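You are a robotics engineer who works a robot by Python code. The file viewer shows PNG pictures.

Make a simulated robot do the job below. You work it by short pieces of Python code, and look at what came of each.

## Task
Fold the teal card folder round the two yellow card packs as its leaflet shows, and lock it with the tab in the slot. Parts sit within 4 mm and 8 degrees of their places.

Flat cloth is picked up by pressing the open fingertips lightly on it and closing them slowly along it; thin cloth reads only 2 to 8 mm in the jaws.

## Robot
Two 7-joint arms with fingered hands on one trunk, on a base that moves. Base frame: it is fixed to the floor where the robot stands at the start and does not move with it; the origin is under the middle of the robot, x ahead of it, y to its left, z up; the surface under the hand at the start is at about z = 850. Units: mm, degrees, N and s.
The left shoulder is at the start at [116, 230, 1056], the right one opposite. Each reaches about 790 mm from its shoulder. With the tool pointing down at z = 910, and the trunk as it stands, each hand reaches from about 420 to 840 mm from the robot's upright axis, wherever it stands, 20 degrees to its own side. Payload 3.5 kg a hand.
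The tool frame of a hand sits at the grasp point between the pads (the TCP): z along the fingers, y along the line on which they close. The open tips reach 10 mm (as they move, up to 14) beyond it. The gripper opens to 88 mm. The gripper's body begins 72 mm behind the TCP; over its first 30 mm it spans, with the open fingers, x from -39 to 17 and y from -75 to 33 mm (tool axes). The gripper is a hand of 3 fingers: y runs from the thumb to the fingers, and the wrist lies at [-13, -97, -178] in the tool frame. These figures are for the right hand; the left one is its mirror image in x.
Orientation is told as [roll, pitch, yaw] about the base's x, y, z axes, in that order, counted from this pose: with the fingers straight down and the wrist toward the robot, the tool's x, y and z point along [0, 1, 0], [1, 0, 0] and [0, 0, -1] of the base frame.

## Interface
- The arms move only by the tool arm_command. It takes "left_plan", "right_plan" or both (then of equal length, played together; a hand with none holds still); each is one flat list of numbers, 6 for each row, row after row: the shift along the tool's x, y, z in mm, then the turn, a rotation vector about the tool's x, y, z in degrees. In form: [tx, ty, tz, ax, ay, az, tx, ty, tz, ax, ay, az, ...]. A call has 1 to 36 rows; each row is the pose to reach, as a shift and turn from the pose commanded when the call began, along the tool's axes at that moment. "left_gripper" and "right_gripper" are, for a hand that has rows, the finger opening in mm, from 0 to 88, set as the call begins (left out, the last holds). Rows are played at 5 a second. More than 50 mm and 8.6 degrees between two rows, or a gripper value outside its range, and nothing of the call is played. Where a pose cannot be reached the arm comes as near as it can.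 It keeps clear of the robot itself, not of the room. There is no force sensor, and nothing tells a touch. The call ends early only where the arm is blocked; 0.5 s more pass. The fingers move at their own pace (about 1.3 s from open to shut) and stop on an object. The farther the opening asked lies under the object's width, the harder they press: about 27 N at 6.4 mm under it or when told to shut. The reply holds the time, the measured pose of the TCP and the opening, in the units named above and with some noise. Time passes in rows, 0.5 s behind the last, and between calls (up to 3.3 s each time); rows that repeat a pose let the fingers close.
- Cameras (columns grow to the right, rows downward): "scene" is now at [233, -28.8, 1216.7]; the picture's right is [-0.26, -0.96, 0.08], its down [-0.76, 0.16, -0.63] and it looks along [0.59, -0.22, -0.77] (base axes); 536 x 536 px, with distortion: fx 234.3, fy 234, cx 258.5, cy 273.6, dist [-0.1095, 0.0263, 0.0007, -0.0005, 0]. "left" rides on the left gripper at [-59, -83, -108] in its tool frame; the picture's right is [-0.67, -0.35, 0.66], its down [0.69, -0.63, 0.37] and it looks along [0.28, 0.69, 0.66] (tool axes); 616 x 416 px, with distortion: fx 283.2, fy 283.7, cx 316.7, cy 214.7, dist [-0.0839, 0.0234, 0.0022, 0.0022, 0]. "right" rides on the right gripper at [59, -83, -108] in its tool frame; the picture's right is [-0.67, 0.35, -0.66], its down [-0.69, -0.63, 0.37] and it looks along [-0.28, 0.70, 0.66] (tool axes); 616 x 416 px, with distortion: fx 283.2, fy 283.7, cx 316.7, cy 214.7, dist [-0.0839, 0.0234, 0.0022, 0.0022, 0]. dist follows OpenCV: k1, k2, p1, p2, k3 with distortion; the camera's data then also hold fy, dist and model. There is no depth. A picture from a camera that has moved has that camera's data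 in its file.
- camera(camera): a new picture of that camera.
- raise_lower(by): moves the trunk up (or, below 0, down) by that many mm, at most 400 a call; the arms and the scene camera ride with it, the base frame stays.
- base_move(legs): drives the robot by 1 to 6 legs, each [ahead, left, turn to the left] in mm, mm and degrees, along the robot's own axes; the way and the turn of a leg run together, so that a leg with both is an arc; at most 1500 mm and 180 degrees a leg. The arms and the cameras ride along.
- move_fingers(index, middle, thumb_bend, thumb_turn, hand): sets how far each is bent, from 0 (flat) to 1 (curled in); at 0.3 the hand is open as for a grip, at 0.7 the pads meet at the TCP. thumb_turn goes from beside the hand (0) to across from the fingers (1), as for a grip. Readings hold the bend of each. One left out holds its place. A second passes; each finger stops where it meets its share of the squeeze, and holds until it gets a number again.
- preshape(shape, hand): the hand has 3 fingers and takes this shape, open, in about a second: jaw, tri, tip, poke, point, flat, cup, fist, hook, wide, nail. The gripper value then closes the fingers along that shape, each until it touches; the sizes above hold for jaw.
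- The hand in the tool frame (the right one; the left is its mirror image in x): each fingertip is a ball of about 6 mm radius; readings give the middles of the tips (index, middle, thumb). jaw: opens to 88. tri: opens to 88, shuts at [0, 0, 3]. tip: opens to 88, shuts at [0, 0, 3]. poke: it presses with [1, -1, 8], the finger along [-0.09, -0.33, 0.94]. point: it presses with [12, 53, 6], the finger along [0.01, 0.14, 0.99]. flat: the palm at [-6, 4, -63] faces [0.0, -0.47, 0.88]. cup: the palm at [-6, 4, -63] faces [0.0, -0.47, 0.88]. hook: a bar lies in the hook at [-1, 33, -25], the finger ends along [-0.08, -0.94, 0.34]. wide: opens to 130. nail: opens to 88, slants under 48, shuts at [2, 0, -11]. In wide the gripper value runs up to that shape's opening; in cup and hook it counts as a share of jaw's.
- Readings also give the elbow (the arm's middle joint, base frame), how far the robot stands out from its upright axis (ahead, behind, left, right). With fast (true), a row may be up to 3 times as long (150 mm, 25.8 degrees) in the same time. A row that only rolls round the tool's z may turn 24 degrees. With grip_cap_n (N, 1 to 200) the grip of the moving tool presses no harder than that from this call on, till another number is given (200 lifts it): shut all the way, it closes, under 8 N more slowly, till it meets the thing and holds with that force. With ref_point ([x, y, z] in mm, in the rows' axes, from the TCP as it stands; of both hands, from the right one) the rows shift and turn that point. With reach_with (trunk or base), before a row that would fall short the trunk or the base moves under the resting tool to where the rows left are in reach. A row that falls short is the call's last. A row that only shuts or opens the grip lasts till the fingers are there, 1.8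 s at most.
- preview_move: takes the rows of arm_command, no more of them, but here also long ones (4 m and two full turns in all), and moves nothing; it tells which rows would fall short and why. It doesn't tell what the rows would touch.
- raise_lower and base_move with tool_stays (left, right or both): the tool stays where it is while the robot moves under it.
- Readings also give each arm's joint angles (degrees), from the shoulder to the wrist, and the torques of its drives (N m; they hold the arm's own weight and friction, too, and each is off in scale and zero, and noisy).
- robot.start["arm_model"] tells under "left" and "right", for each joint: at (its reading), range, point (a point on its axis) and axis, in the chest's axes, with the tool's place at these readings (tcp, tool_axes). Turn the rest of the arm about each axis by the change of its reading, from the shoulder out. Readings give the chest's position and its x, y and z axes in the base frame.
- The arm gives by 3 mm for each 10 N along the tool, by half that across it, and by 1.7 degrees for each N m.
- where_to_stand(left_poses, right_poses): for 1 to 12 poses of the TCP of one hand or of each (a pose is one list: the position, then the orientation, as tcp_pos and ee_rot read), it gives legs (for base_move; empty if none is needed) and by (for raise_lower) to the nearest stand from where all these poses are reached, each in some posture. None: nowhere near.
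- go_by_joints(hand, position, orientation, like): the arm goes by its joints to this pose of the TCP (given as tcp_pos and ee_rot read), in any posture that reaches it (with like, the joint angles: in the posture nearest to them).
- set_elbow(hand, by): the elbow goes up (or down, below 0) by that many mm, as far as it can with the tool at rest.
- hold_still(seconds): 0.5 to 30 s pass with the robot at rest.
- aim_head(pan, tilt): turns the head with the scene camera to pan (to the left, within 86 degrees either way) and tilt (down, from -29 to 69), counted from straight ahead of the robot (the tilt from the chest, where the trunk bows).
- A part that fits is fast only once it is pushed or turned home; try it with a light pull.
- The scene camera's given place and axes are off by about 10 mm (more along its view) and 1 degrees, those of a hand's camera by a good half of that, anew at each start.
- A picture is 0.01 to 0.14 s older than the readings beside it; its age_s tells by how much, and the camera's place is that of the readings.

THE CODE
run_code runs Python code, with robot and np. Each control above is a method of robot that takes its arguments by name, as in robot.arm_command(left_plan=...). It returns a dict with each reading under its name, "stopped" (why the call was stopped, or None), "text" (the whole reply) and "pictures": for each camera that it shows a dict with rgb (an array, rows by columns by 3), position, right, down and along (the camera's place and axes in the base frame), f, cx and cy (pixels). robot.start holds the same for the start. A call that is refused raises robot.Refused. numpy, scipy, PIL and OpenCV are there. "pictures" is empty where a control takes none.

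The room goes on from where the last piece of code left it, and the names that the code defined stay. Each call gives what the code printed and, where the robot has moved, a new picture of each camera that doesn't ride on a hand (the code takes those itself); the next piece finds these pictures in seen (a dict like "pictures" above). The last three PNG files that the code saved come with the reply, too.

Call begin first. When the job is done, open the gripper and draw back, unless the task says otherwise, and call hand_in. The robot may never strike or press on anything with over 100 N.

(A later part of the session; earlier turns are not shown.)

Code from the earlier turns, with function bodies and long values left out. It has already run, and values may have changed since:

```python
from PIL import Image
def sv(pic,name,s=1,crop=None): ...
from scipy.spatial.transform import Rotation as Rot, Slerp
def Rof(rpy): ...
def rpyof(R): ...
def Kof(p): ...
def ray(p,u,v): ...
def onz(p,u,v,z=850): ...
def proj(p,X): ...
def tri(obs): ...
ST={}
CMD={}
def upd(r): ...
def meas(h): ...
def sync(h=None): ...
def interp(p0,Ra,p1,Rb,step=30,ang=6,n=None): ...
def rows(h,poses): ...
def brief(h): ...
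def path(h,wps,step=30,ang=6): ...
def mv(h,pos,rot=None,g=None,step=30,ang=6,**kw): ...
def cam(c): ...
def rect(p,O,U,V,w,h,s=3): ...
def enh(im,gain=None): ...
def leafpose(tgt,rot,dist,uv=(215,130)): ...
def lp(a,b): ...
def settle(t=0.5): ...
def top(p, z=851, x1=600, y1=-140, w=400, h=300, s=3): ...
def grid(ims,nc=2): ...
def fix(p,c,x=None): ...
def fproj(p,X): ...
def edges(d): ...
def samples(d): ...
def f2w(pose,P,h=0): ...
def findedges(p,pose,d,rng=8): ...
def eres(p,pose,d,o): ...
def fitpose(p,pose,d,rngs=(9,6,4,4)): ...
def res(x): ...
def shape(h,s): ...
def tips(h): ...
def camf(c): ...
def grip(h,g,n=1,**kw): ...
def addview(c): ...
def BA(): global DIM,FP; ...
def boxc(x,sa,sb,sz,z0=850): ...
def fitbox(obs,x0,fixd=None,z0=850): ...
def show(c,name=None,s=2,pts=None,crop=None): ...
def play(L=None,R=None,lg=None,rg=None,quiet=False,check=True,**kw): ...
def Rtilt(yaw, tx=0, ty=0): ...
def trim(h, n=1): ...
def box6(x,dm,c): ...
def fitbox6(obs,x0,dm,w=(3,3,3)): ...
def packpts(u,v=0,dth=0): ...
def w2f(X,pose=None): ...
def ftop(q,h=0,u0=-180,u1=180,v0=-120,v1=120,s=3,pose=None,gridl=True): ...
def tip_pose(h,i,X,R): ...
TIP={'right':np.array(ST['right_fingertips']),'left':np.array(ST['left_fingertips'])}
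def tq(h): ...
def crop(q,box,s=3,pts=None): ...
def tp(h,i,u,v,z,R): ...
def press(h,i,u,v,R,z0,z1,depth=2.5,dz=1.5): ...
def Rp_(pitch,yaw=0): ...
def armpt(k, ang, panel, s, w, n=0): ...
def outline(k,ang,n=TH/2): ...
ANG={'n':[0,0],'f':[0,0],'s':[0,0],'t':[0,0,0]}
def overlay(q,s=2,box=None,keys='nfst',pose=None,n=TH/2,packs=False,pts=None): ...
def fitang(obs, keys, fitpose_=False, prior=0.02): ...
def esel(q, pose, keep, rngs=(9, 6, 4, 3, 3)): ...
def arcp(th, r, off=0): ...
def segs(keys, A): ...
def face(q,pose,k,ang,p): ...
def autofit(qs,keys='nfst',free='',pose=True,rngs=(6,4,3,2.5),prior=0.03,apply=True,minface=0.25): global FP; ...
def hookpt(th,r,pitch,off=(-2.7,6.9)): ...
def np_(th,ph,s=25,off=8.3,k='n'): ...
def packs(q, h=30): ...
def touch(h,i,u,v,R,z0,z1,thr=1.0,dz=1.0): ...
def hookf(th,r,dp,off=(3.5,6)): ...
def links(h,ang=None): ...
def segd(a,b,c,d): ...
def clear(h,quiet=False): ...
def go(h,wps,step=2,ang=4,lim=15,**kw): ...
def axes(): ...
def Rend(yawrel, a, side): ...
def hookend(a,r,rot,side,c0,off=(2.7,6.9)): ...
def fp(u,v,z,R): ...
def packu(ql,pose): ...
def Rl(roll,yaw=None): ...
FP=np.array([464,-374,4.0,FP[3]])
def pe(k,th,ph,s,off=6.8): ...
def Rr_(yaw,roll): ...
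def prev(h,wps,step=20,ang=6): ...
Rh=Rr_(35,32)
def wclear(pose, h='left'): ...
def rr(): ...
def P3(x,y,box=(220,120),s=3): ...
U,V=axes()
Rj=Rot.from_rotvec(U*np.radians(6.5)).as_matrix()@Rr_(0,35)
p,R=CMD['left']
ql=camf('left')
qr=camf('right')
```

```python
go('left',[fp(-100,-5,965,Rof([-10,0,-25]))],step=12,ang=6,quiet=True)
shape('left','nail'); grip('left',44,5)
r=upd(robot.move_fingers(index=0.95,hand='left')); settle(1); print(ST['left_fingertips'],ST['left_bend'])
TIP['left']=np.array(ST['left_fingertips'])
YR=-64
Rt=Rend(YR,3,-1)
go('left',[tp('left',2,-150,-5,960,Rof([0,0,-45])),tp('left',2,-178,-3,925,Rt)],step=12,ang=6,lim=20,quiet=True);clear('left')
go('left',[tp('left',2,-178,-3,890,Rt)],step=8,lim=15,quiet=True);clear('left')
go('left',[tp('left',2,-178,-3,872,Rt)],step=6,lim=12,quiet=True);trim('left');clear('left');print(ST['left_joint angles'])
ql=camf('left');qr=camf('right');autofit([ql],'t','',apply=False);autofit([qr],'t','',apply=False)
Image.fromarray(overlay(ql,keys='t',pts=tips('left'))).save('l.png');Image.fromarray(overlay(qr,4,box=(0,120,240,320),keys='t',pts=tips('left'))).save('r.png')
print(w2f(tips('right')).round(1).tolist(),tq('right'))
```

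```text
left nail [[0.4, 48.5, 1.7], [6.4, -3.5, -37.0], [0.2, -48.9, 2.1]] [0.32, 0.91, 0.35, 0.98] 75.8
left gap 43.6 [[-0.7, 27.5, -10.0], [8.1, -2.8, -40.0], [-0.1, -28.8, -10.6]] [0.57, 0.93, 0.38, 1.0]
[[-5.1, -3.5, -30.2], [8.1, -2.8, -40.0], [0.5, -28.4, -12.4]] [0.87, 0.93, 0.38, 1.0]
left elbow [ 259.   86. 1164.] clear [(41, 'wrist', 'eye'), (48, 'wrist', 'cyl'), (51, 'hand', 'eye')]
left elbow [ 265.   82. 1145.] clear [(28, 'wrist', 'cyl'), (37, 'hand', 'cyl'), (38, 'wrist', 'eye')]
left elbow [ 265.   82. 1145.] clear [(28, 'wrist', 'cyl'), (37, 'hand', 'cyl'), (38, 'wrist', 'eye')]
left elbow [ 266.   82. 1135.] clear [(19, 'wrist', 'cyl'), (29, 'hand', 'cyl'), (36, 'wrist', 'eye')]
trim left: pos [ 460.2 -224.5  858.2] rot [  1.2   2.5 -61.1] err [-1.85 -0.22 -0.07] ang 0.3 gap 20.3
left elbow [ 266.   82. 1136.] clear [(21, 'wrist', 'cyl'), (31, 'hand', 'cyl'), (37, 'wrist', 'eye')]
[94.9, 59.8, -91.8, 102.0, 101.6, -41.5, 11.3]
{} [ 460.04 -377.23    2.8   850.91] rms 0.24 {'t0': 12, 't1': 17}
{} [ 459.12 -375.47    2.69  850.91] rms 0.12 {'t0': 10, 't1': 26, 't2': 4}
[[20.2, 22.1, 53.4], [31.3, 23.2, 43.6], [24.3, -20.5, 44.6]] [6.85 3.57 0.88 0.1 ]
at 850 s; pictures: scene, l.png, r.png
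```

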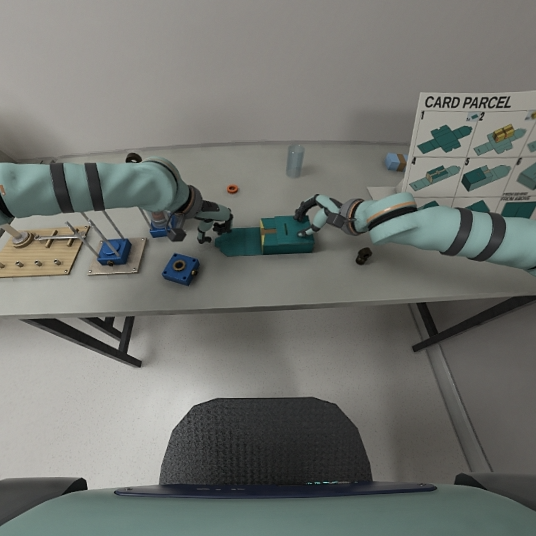

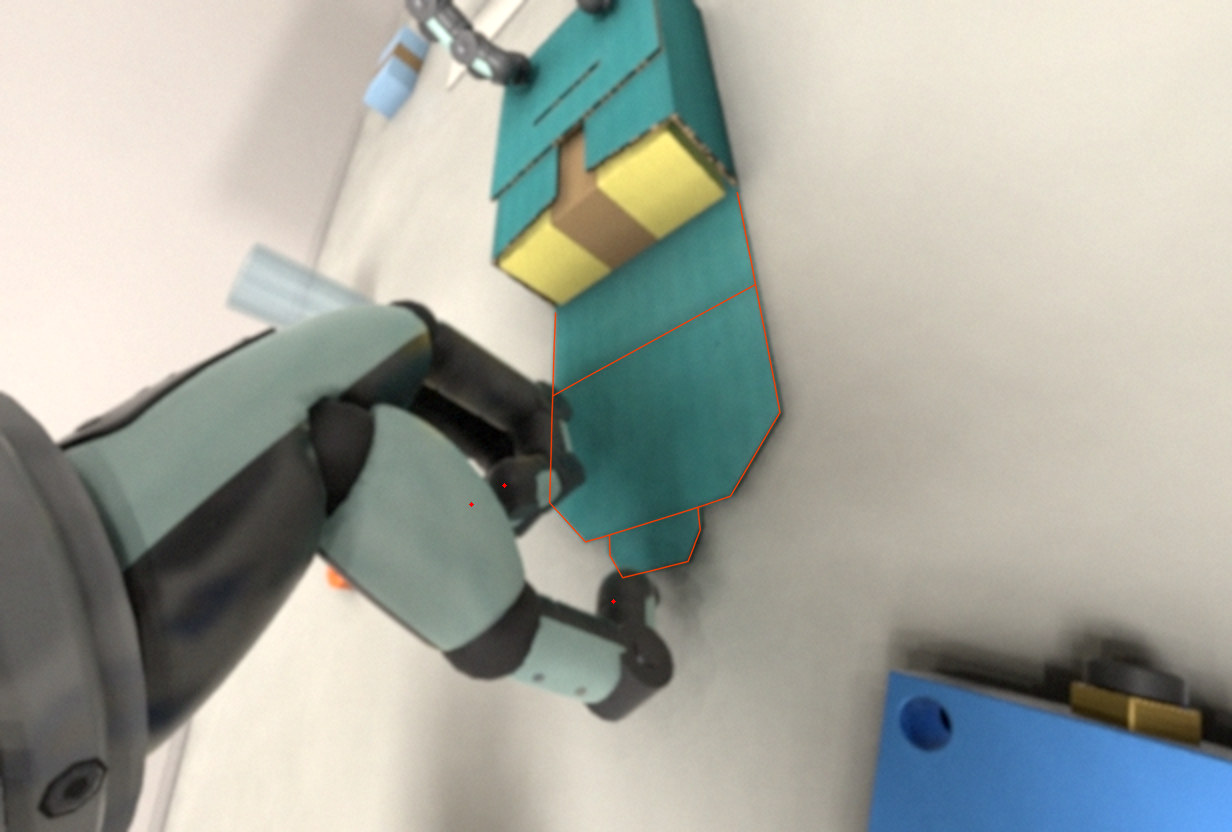

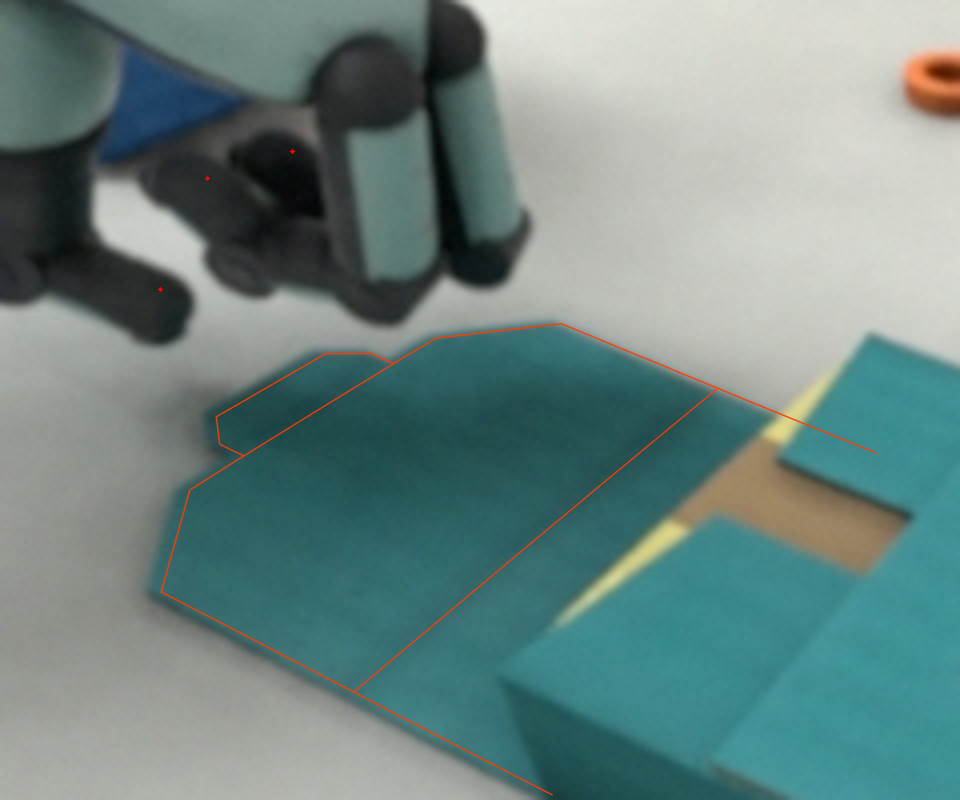

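```python
FP[:3]=[460.1,-377.3,2.8]
Rt=Rend(YR,3,-1)
go('left',[tp('left',2,-177,-2,864,Rt)],step=4,quiet=True,lim=8)
zl=touch('left',2,-177,-2,Rt,861,850,thr=0.7)
ims=[]
for u,z in [(-171,zl),(-167,zl),(-166.3,zl+4),(-165.3,zl+7)]:
    go('left',[tp('left',2,u,-2,z,Rt)],step=1.5,quiet=True,lim=8)
    t=tips('left')[2];print(u,z,w2f(t),ST['left_fingertips'][2],tq('left'))
    q=camf('left');ims.append(crop(q,(250,180,420,340),3))
    q=camf('right');ims.append(crop(q,(0,160,170,320),3))
Image.fromarray(grid(ims,4)).save('g.png')
```

```text
left elbow [ 267.   80. 1131.] clear [(18, 'wrist', 'cyl'), (28, 'hand', 'cyl'), (36, 'wrist', 'eye')]
left elbow [ 268.   79. 1129.] clear [(17, 'wrist', 'cyl'), (27, 'hand', 'cyl'), (35, 'fore', 'cyl')]
861.0 [-175.81   -2.35    9.92] [0.5, -28.4, -12.4] [ 9.24  4.03  6.48 -0.17] 0.0
left elbow [ 268.   79. 1129.] clear [(17, 'wrist', 'cyl'), (27, 'hand', 'cyl'), (35, 'fore', 'cyl')]
860.0 [-175.87   -3.55    8.42] [0.5, -28.4, -12.4] [9.51 4.54 6.48 0.2 ] -0.13
left elbow [ 268.   79. 1128.] clear [(16, 'wrist', 'cyl'), (26, 'hand', 'cyl'), (34, 'fore', 'cyl')]
859.0 [-175.87   -1.65    8.22] [0.5, -28.4, -12.4] [ 9.24  5.16  6.66 -0.02] -0.09
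left elbow [ 269.   78. 1128.] clear [(16, 'wrist', 'cyl'), (26, 'hand', 'cyl'), (33, 'fore', 'cyl')]
858.0 [-177.43   -2.29    6.45] [-0.1, -29.4, -11.5] [ 9.1   4.    5.71 -0.24] 0.46
left elbow [ 269.   78. 1128.] clear [(15, 'wrist', 'cyl'), (25, 'hand', 'cyl'), (33, 'fore', 'cyl')]
857.0 [-176.3    -1.75    6.5 ] [0.2, -28.1, -11.7] [8.95 3.24 5.58 0.26] 0.6
left elbow [ 269.   78. 1128.] clear [(15, 'wrist', 'cyl'), (25, 'hand', 'cyl'), (33, 'fore', 'cyl')]
856.0 [-176.69   -2.04    5.85] [0.2, -28.1, -11.7] [8.21 3.48 4.43 0.1 ] 1.54
left elbow [ 272.   73. 1127.] clear [(20, 'wrist', 'cyl'), (30, 'hand', 'cyl'), (36, 'fore', 'cyl')]
-171 856.0 [[-172.     -3.75    6.5 ]] [-0.6, -29.5, -11.9] [9.06 3.9  5.53 0.93]
left elbow [ 273.   71. 1129.] clear [(22, 'wrist', 'cyl'), (32, 'hand', 'cyl'), (38, 'fore', 'cyl')]
-167 856.0 [[-171.85   -2.35    5.73]] [0.7, -30.6, -10.7] [ 8.22 -0.37  5.42  1.22]
left elbow [ 272.   72. 1130.] clear [(24, 'wrist', 'cyl'), (34, 'hand', 'cyl'), (41, 'fore', 'cyl')]
-166.3 860.0 [[-171.17   -3.7     6.08]] [0.9, -31.3, -10.4] [9.84 1.69 8.23 2.06]
left elbow [ 272.   72. 1131.] clear [(25, 'wrist', 'cyl'), (35, 'hand', 'cyl'), (41, 'wrist', 'eye')]
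-165.3 863.0 [[-170.43   -0.89    9.43]] [0.9, -31.3, -10.4] [10.68  0.91  8.47  1.93]
at 859 s; pictures: scene
```

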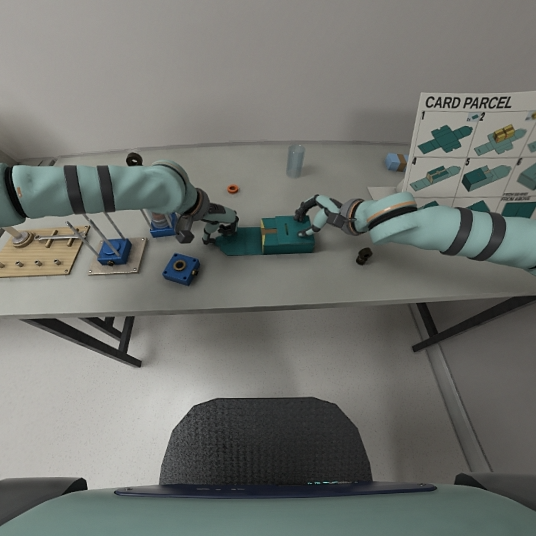

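```python
import os
print(os.getcwd(),[ (i.shape) for i in ims][:2],os.path.exists('g.png') and Image.open('g.png').size)
ql=camf('left');qr=camf('right')
Image.fromarray(overlay(ql,4,box=(240,90,460,350),keys='t')).save('l.png');Image.fromarray(overlay(qr,4,box=(0,140,240,320),keys='t')).save('r.png')
print(w2f(tips('right')).round(1).tolist(),tq('right'))
```

```text
/workdir/runs/start0 [(480, 510, 3), (480, 510, 3)] (2040, 960)
[[20.7, 21.2, 51.4], [31.6, 21.6, 42.4], [25.4, -21.6, 43.9]] [7.48 3.09 2.65 0.81]
at 859 s; pictures: l.png, r.png
```

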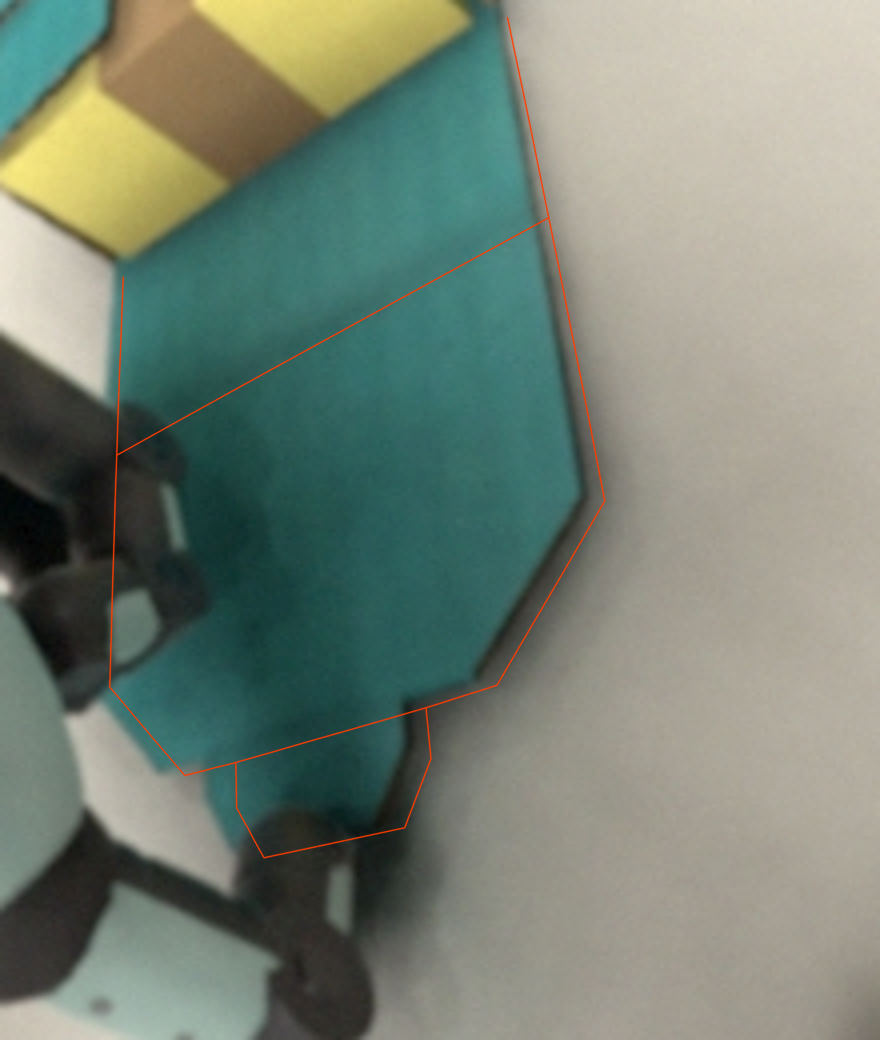

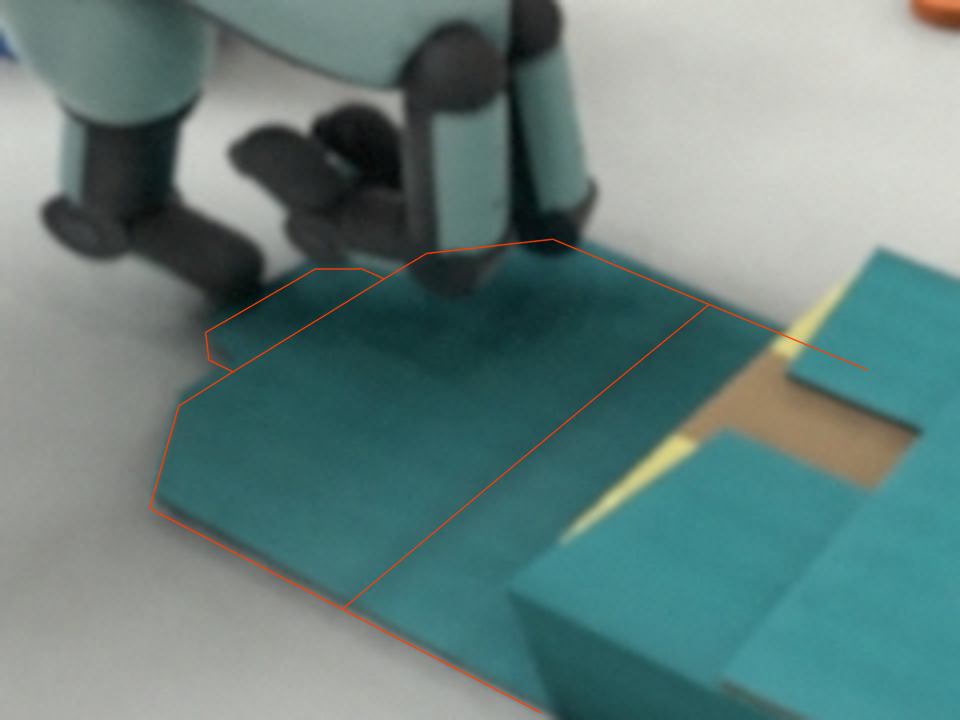

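```python
ims=[]
for u,z,rot in [(-165.3,866,5),(-164.5,869,7),(-163.3,870,9)]:
    go('left',[tp('left',2,u,-2,z,Rend(YR,rot,-1))],step=1.2,ang=1,quiet=True,lim=8)
    t=tips('left')[2];print(u,z,w2f(t),ST['left_fingertips'][2],tq('left'))
    q=camf('left');ims.append(crop(q,(260,200,400,340),3))
    q=camf('right');ims.append(crop(q,(10,160,150,300),3))
Image.fromarray(grid(ims[0::2]+ims[1::2],3)).save('g.png')
```

```text
left elbow [ 274.   68. 1136.] clear [(30, 'wrist', 'cyl'), (40, 'hand', 'cyl'), (45, 'wrist', 'eye')]
-165.3 866 [[-169.83   -0.12   11.84]] [2.1, -29.4, -10.6] [10.14  2.06  7.77  2.27]
-164.5 869 [[-169.27   -1.9    15.44]] [1.4, -30.6, -11.0] [10.08  1.73  7.67  0.61]
-163.3 870 [[-169.17   -0.22   16.93]] [2.6, -31.6, -10.7] [10.43  0.82  8.07  0.85]
at 862 s; pictures: scene, g.png
```

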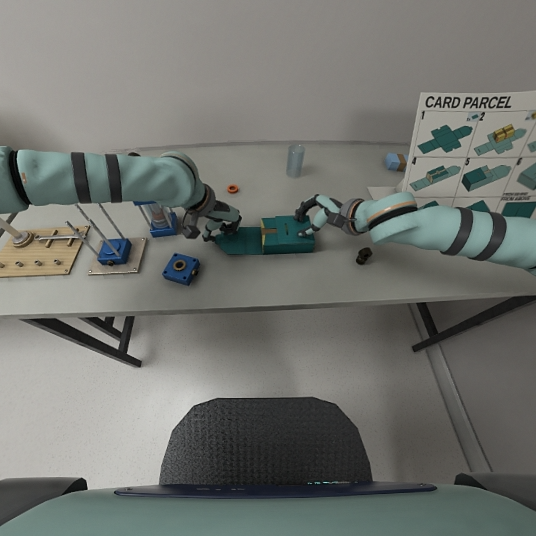

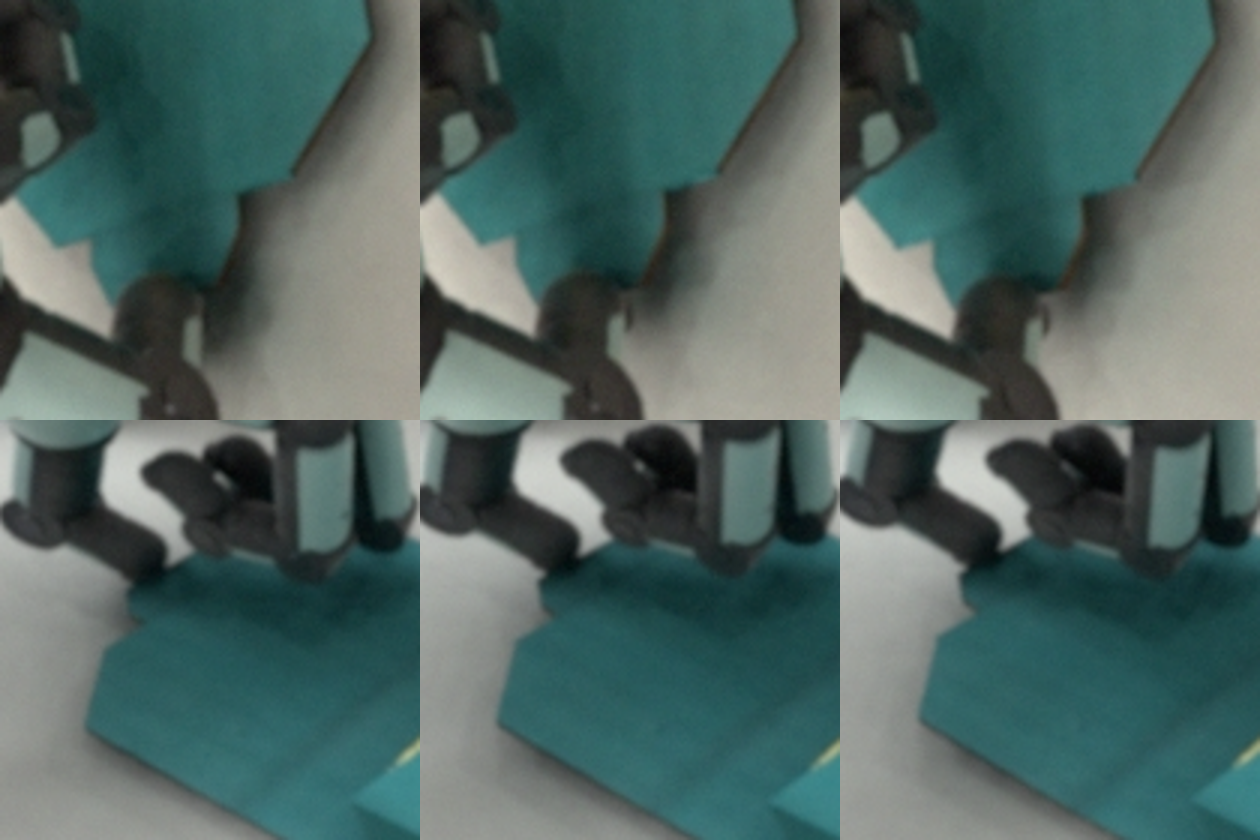

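```python
ql=camf('left');qr=camf('right')
p,R=meas('left')
pts=[p+R@np.array(x) for x in [(-8,22,-22),(-6,5,-19)]]
Image.fromarray(overlay(ql,5,box=(200,130,400,350),keys='',pts=list(tips('left'))+pts)).save('l.png');Image.fromarray(overlay(qr,6,box=(0,130,180,290),keys='',pts=list(tips('left'))+pts)).save('r.png')
print(w2f(np.array(pts)))
```

```text
[[-115.2    13.65   19.78]
 [-131.64    8.03   19.37]]
at 862 s; pictures: l.png, r.png
```

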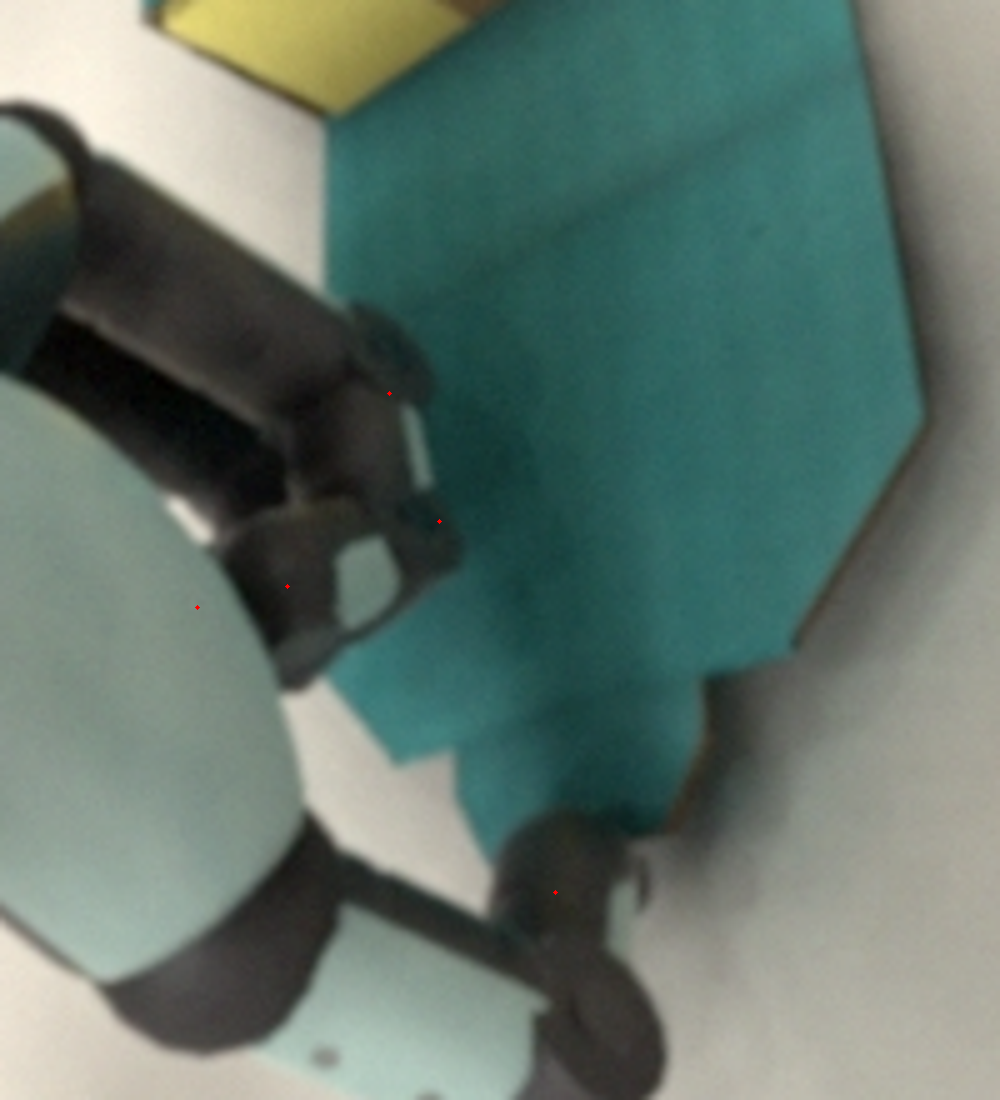

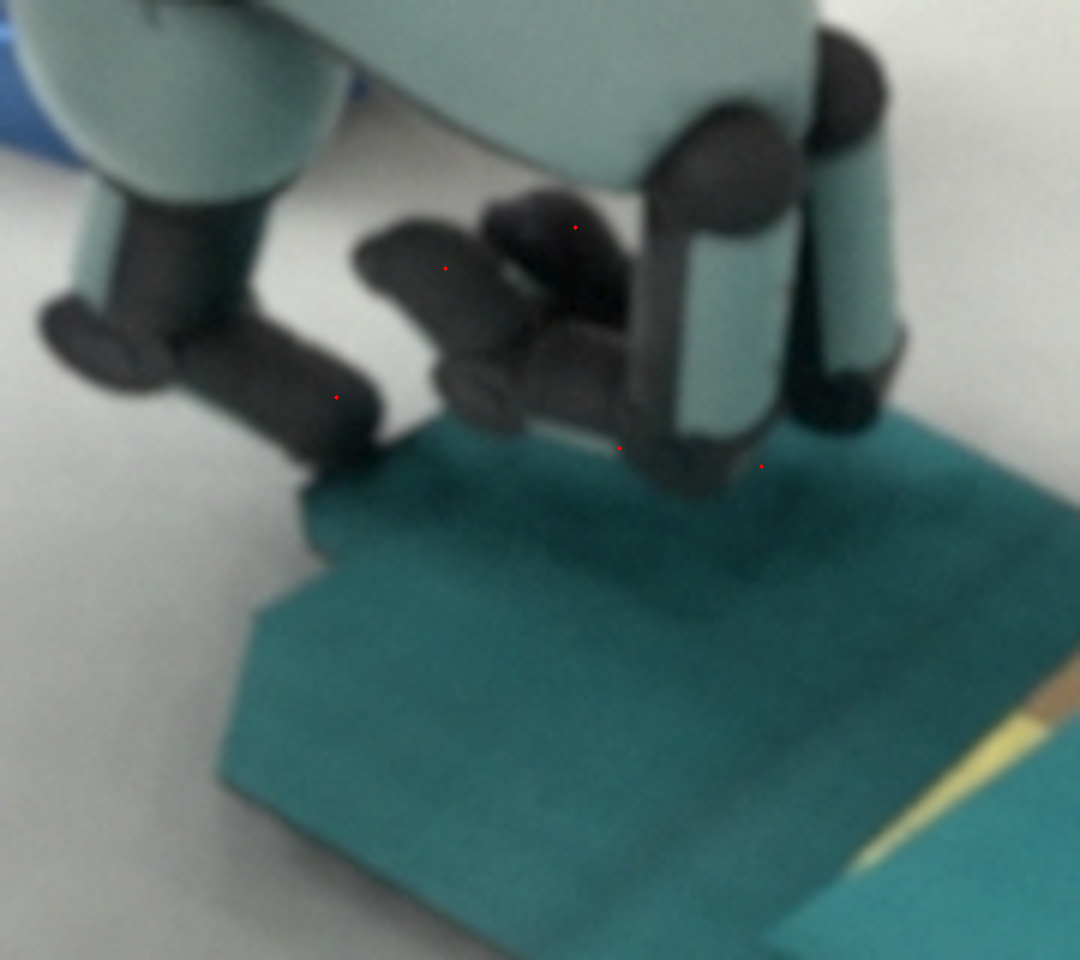

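```python
def px(x,y,box,s): return (x+.5)/s-.5+box[0],(y+.5)/s-.5+box[1]
for nm,a,b in [('PIP',(365,385),(705,430)),('DIP',(385,540),(515,360)),('thumb',(560,870),(330,410))]:
    X,e=tri([(ql,*px(*a,(200,130),5)),(qr,*px(*b,(0,130),6))])
    print(nm,w2f(X).round(1),(R.T@(X-p)).round(1),np.round(e,1))
ANG['t']=[0,8,5]
autofit([ql],'t','t',pose=False)
Image.fromarray(overlay(ql,5,box=(200,130,400,350),keys='t')).save('l.png')
```

```text
PIP [[-117.7    9.8   26.8]] [-10.   17.1 -28.5] [0. 0.]
DIP [[-137.6    3.1   32.3]] [ -7.   -4.2 -30.8] [0.5 0.5]
thumb [[-167.4   -1.9   17.3]] [  0.3 -30.8 -11.3] [0.4 0.4]
{'t': array([10.7, -6.8, 17.1])} [ 460.1  -377.3     2.8   850.91] rms 0.74 {'t0': 9, 't1': 6, 't2': 1}
at 862 s; pictures: l.png
```

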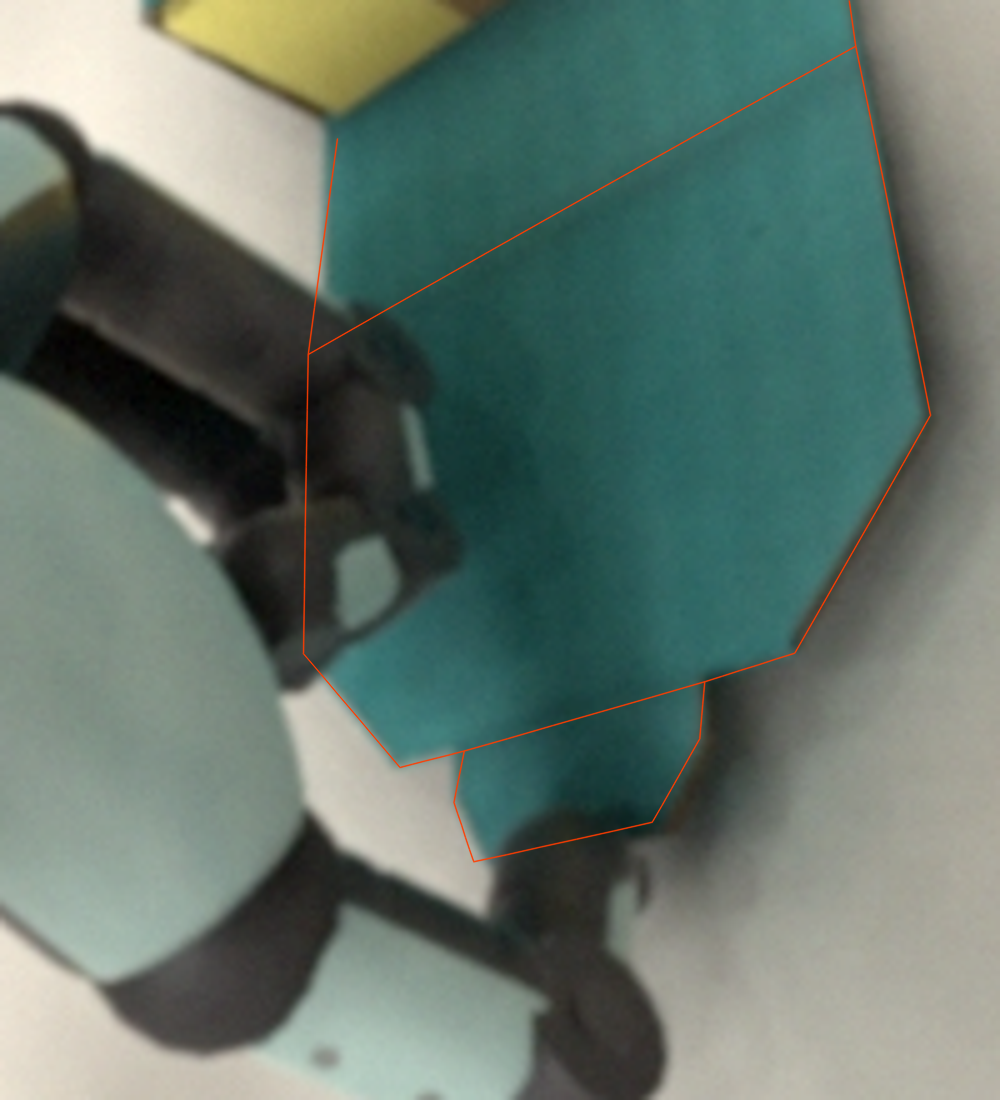

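```python
PIP=np.array([-10,17.1,-28.5])
def pip(): 
    p,R=meas('left');return w2f(p+R@PIP)[0].round(1)
ims=[]
for u,z,rot in [(-163.5,869.5,18),(-163.0,869.5,25),(-161.5,869.5,30)]:
    go('left',[tp('left',2,u,-2,z,Rend(YR,rot,-1))],step=1.2,ang=1.5,quiet=True,lim=8)
    t=tips('left')[2];print(u,z,w2f(t),ST['left_fingertips'][2],pip(),tq('left'))
    q=camf('left');ims.append(crop(q,(260,200,400,340),3))
    q=camf('right');ims.append(crop(q,(10,160,150,300),3))
Image.fromarray(grid(ims[0::2]+ims[1::2],3)).save('g.png')
```

```text
-163.5 869.5 [[-167.25    0.13   17.3 ]] [1.0, -30.4, -10.2] [-116.4   10.9   20. ] [10.73  1.25  7.74  0.15]
-163.0 869.5 [[-165.76   -1.12   18.84]] [1.4, -29.9, -11.1] [-115.6    9.1   14.5] [10.5   2.12  6.97 -0.02]
-161.5 869.5 [[-161.9    -3.82   18.25]] [-0.3, -29.2, -10.8] [-113.3    7.6   10.7] [ 9.65  3.69  5.42 -0.83]
at 867 s; pictures: scene, g.png
```

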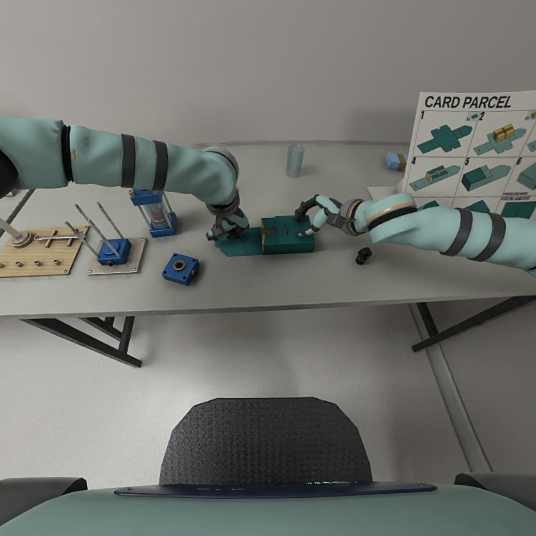

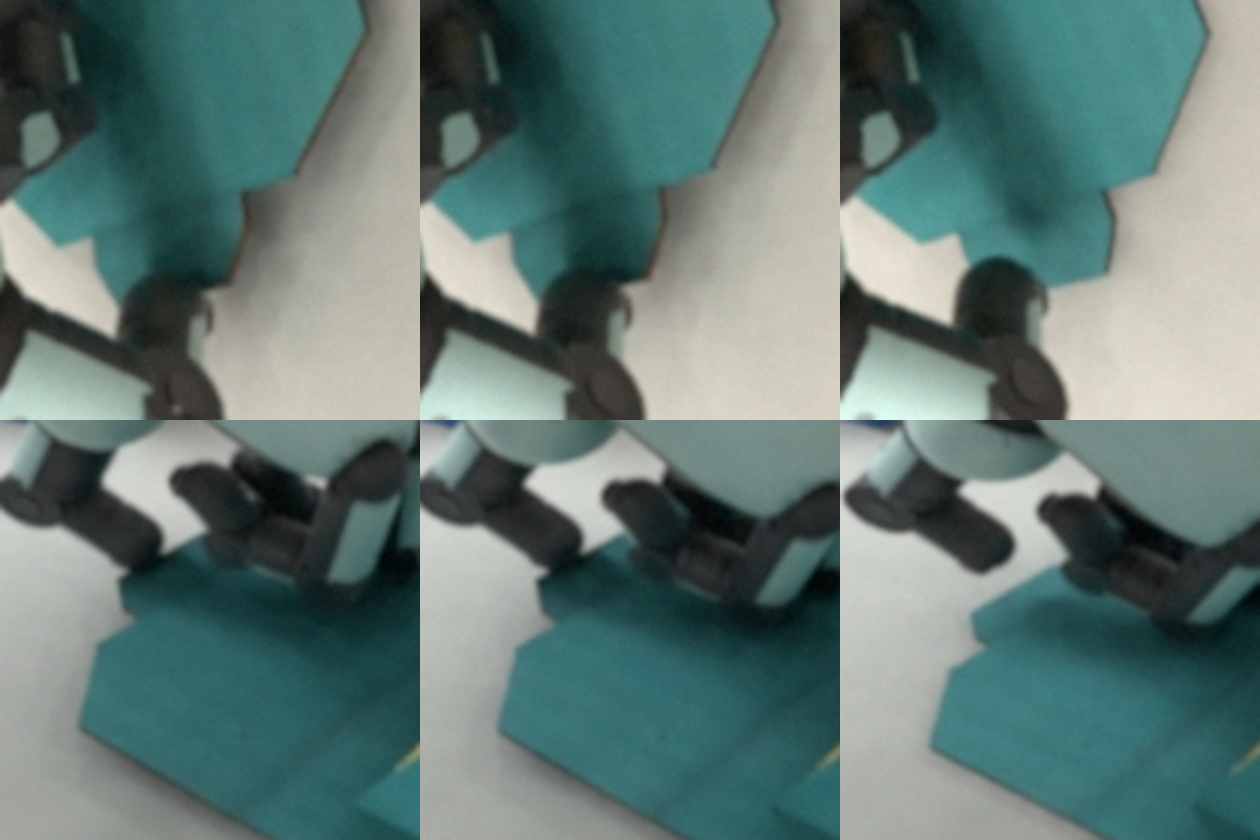

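```python
go('left',[tp('left',2,-170,-2,878,Rend(YR,22,-1)),tp('left',2,-180,-2,885,Rend(YR,10,-1))],step=4,ang=3,quiet=True,lim=8)
ANG['t']=[0,0,8]
ql=camf('left');qr=camf('right')
autofit([ql],'tn','t',apply=False);autofit([qr],'tnf','t',apply=False)
Image.fromarray(overlay(ql,3,box=(200,0,440,350),keys='tsn')).save('l.png');Image.fromarray(overlay(qr,3,box=(0,120,380,416),keys='nfst')).save('r.png')
print(w2f(tips('right')).round(1).tolist(),tq('right'))
```

```text
{'t': array([-1.9,  2.4,  3.2])} [ 463.08 -377.49    3.27  850.91] rms 0.28 {'t0': 13, 't1': 17, 't2': 4, 'n1': 5}
{'t': array([-1.7,  3.4, -4.3])} [ 461.27 -379.66    3.52  850.91] rms 0.35 {'t0': 10, 't1': 23, 't2': 4, 'n1': 6, 'f1': 3}
[[20.4, 22.1, 53.1], [32.9, 23.5, 43.7], [25.2, -20.3, 45.6]] [ 6.78  4.12  1.32 -0.23]
at 869 s; pictures: scene, l.png, r.png
```

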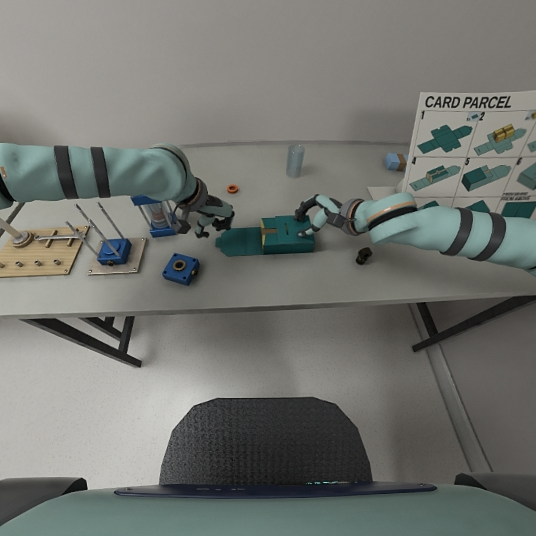

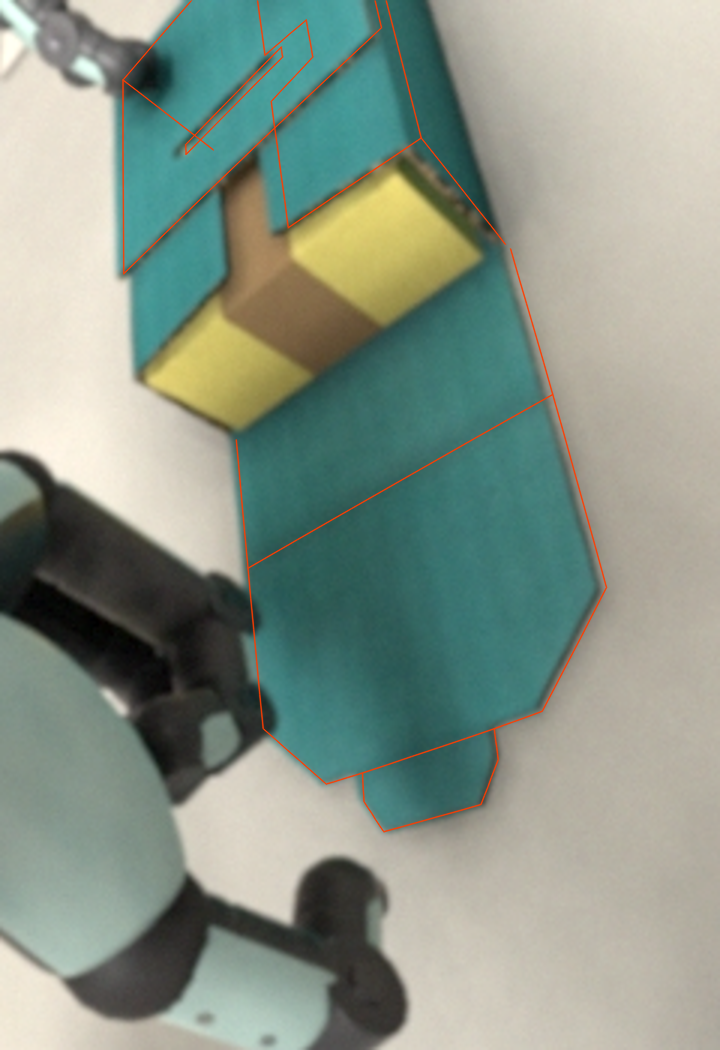

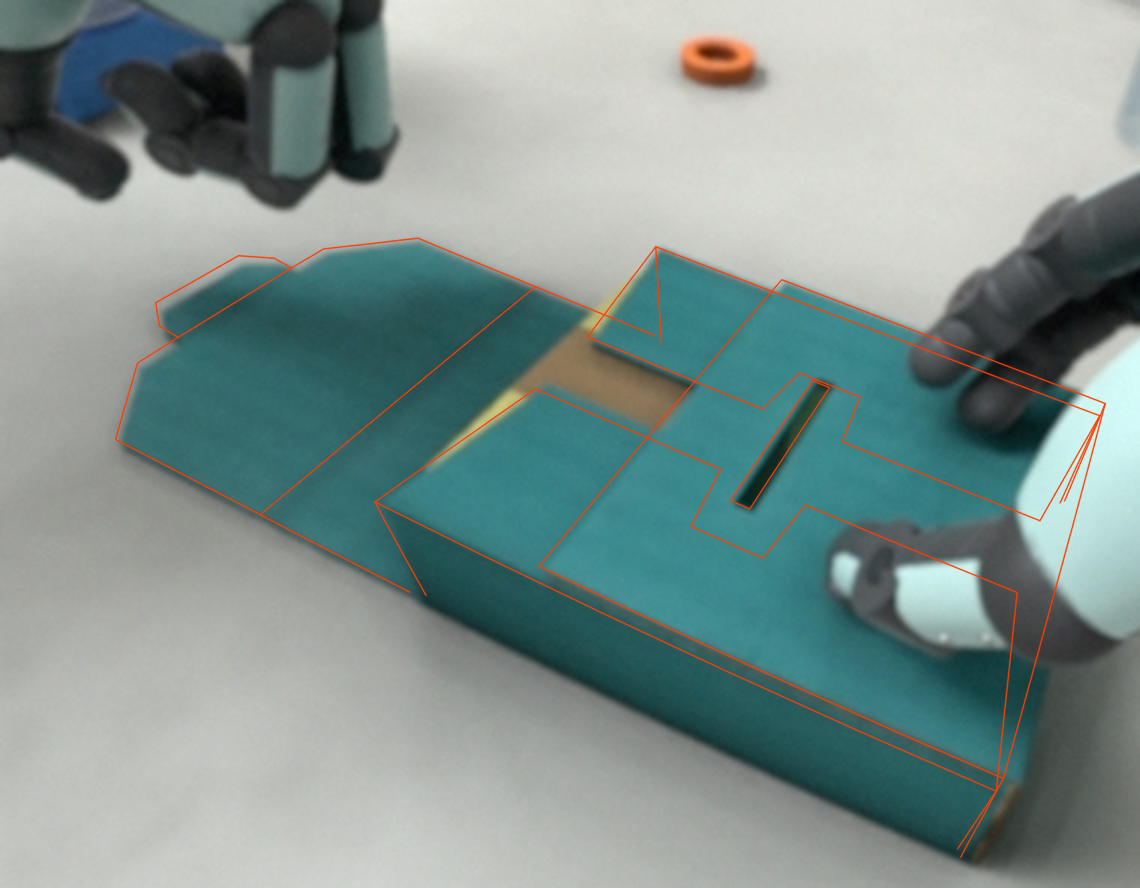

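```python
FP[:3]=[460.8,-377.7,3.0]
Rt=Rend(YR,3,-1)
go('left',[tp('left',2,-177,-2,864,Rt)],step=4,ang=3,quiet=True,lim=8)
go('left',[tp('left',2,-177,-2,856.3,Rt)],step=2,quiet=True,lim=8);print(w2f(tips('left')[2]),tq('left'))
for u,z in [(-171,856.3),(-166.8,856.3),(-166.1,860)]:
    go('left',[tp('left',2,u,-2,z,Rt)],step=1.5,quiet=True,lim=8)
    print(u,z,w2f(tips('left')[2]),tq('left'))
ims=[]
for a,r,rot in [(8,66.8,6),(16,66.5,12),(25,66.3,19)]:
    u,z=hookend(a,r,rot,-1,96.1)
    go('left',[tp('left',2,u,-2,z,Rend(YR,rot,-1))],step=2,ang=1.5,quiet=True,lim=8)
    print(a,round(u,1),round(z-FP[3],1),w2f(tips('left')[2]),ST['left_fingertips'][2],tq('left'))
    q=camf('left');ims.append(crop(q,(260,200,400,340),3))
    q=camf('right');ims.append(crop(q,(0,130,170,300),420/170))
Image.fromarray(grid(ims[0::2]+ims[1::2],3)).save('g.png')
```

```text
left elbow [ 268.   78. 1133.] clear [(18, 'wrist', 'cyl'), (28, 'hand', 'cyl'), (35, 'wrist', 'eye')]
left elbow [ 270.   77. 1129.] clear [(16, 'wrist', 'cyl'), (26, 'hand', 'cyl'), (34, 'fore', 'cyl')]
[[-176.77   -2.83    6.09]] [ 8.58  3.2   4.92 -0.34]
left elbow [ 273.   73. 1129.] clear [(19, 'wrist', 'cyl'), (29, 'hand', 'cyl'), (35, 'fore', 'cyl')]
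-171 856.3 [[-173.03   -0.84    6.34]] [8.8  3.33 5.6  0.27]
left elbow [ 274.   70. 1129.] clear [(23, 'wrist', 'cyl'), (33, 'hand', 'cyl'), (38, 'fore', 'cyl')]
-166.8 856.3 [[-169.61   -0.53    7.68]] [8.29 1.14 5.57 1.62]
left elbow [ 275.   70. 1129.] clear [(23, 'wrist', 'cyl'), (33, 'hand', 'cyl'), (39, 'fore', 'cyl')]
-166.1 860 [[-169.7    -0.15    6.48]] [10.28  2.45  8.02  2.21]
left elbow [ 278.   62. 1141.] clear [(31, 'wrist', 'cyl'), (41, 'hand', 'cyl'), (45, 'wrist', 'eye')]
8 -164.2 15.5 [[-168.08   -1.55   13.92]] [1.7, -31.1, -11.4] [10.37  0.84  7.58  2.02]
16 -161.2 24.7 [[-162.05   -2.68   24.07]] [0.4, -29.3, -11.2] [10.07  4.71  6.22 -0.37]
25 -156.5 34.5 [[-156.37   -1.66   33.1 ]] [0.4, -29.3, -11.2] [10.13  3.54  5.99 -0.84]
at 878 s; pictures: scene, g.png
```

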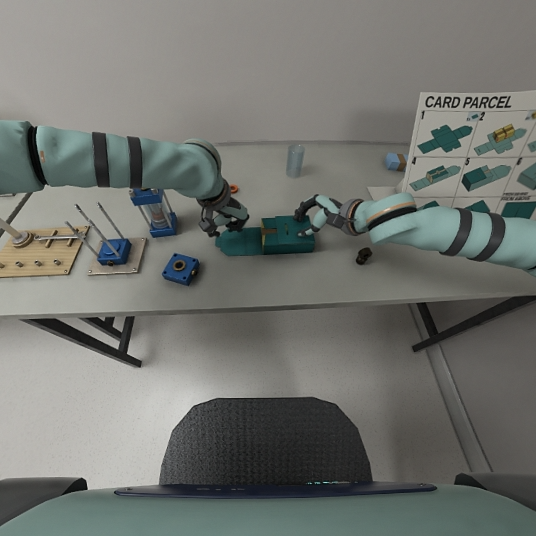

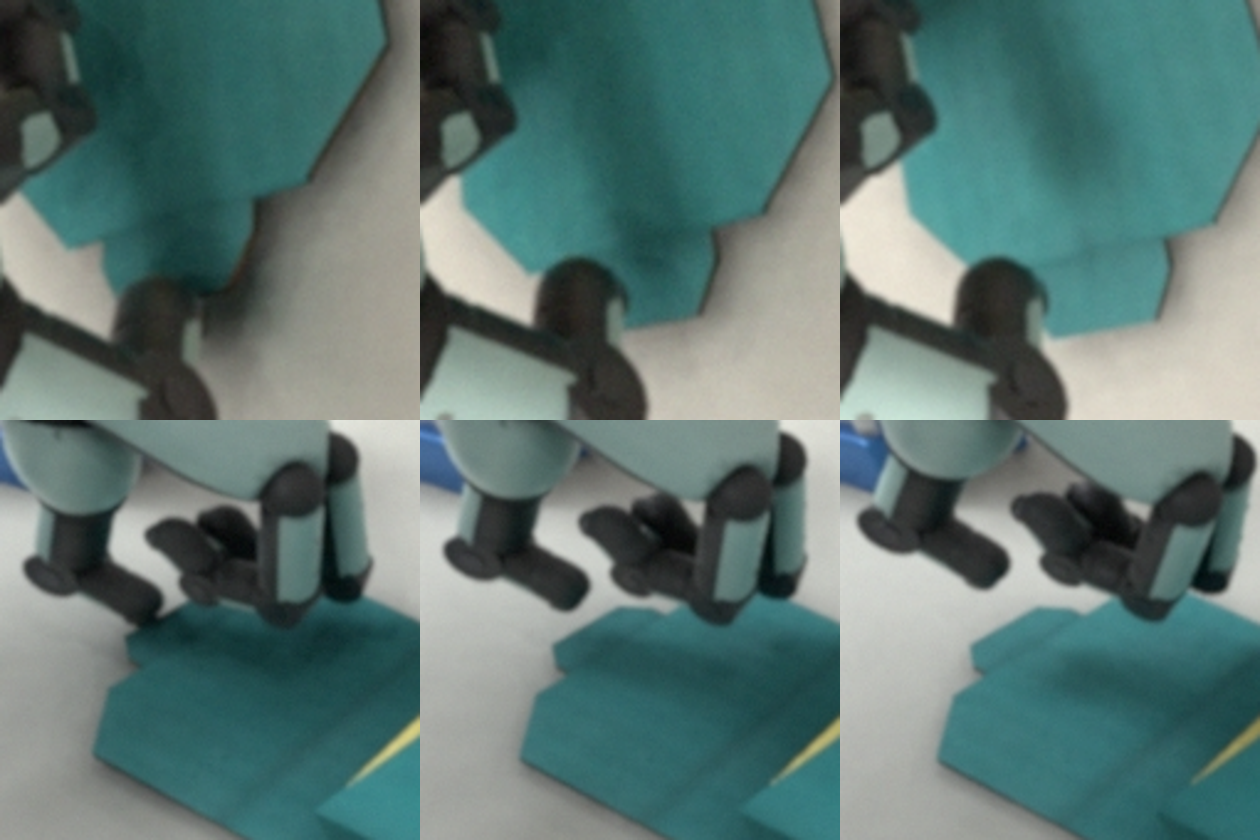

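```python
go('left',[tp('left',2,-184,-2,880,Rend(YR,5,-1))],step=5,ang=3,quiet=True,lim=8)
settle(0.5)
ANG['t']=[0,0,18]
ql=camf('left');qr=camf('right')
def fit_t(q,apply=False):
    # pose from wall and lid, tab angle from the tab's outline, in one picture
    global FP
    F0=FP.copy();A0=list(ANG['t'])
    autofit([q],'t','t',prior=0.06);res=(FP.copy(),list(ANG['t']))
    if not apply: FP=F0;ANG['t']=A0
    return res
fit_t(ql);fit_t(qr)
Image.fromarray(overlay(ql,6,box=(260,180,420,340),keys='t')).save('l.png');Image.fromarray(overlay(qr,7,box=(10,170,170,290),keys='t')).save('r.png')
```

```text
left elbow [ 266.   80. 1146.] clear [(24, 'wrist', 'cyl'), (34, 'hand', 'cyl'), (37, 'wrist', 'eye')]
{'t': array([0.6, 1.1, 5.8])} [ 463.34 -377.77    3.44  850.91] rms 0.11 {'t0': 13, 't1': 13, 't2': 2}
{'t': array([0.4, 1. , 3. ])} [ 461.17 -379.09    2.86  850.91] rms 0.09 {'t0': 10, 't1': 26, 't2': 4}
at 880 s; pictures: scene, l.png, r.png
```

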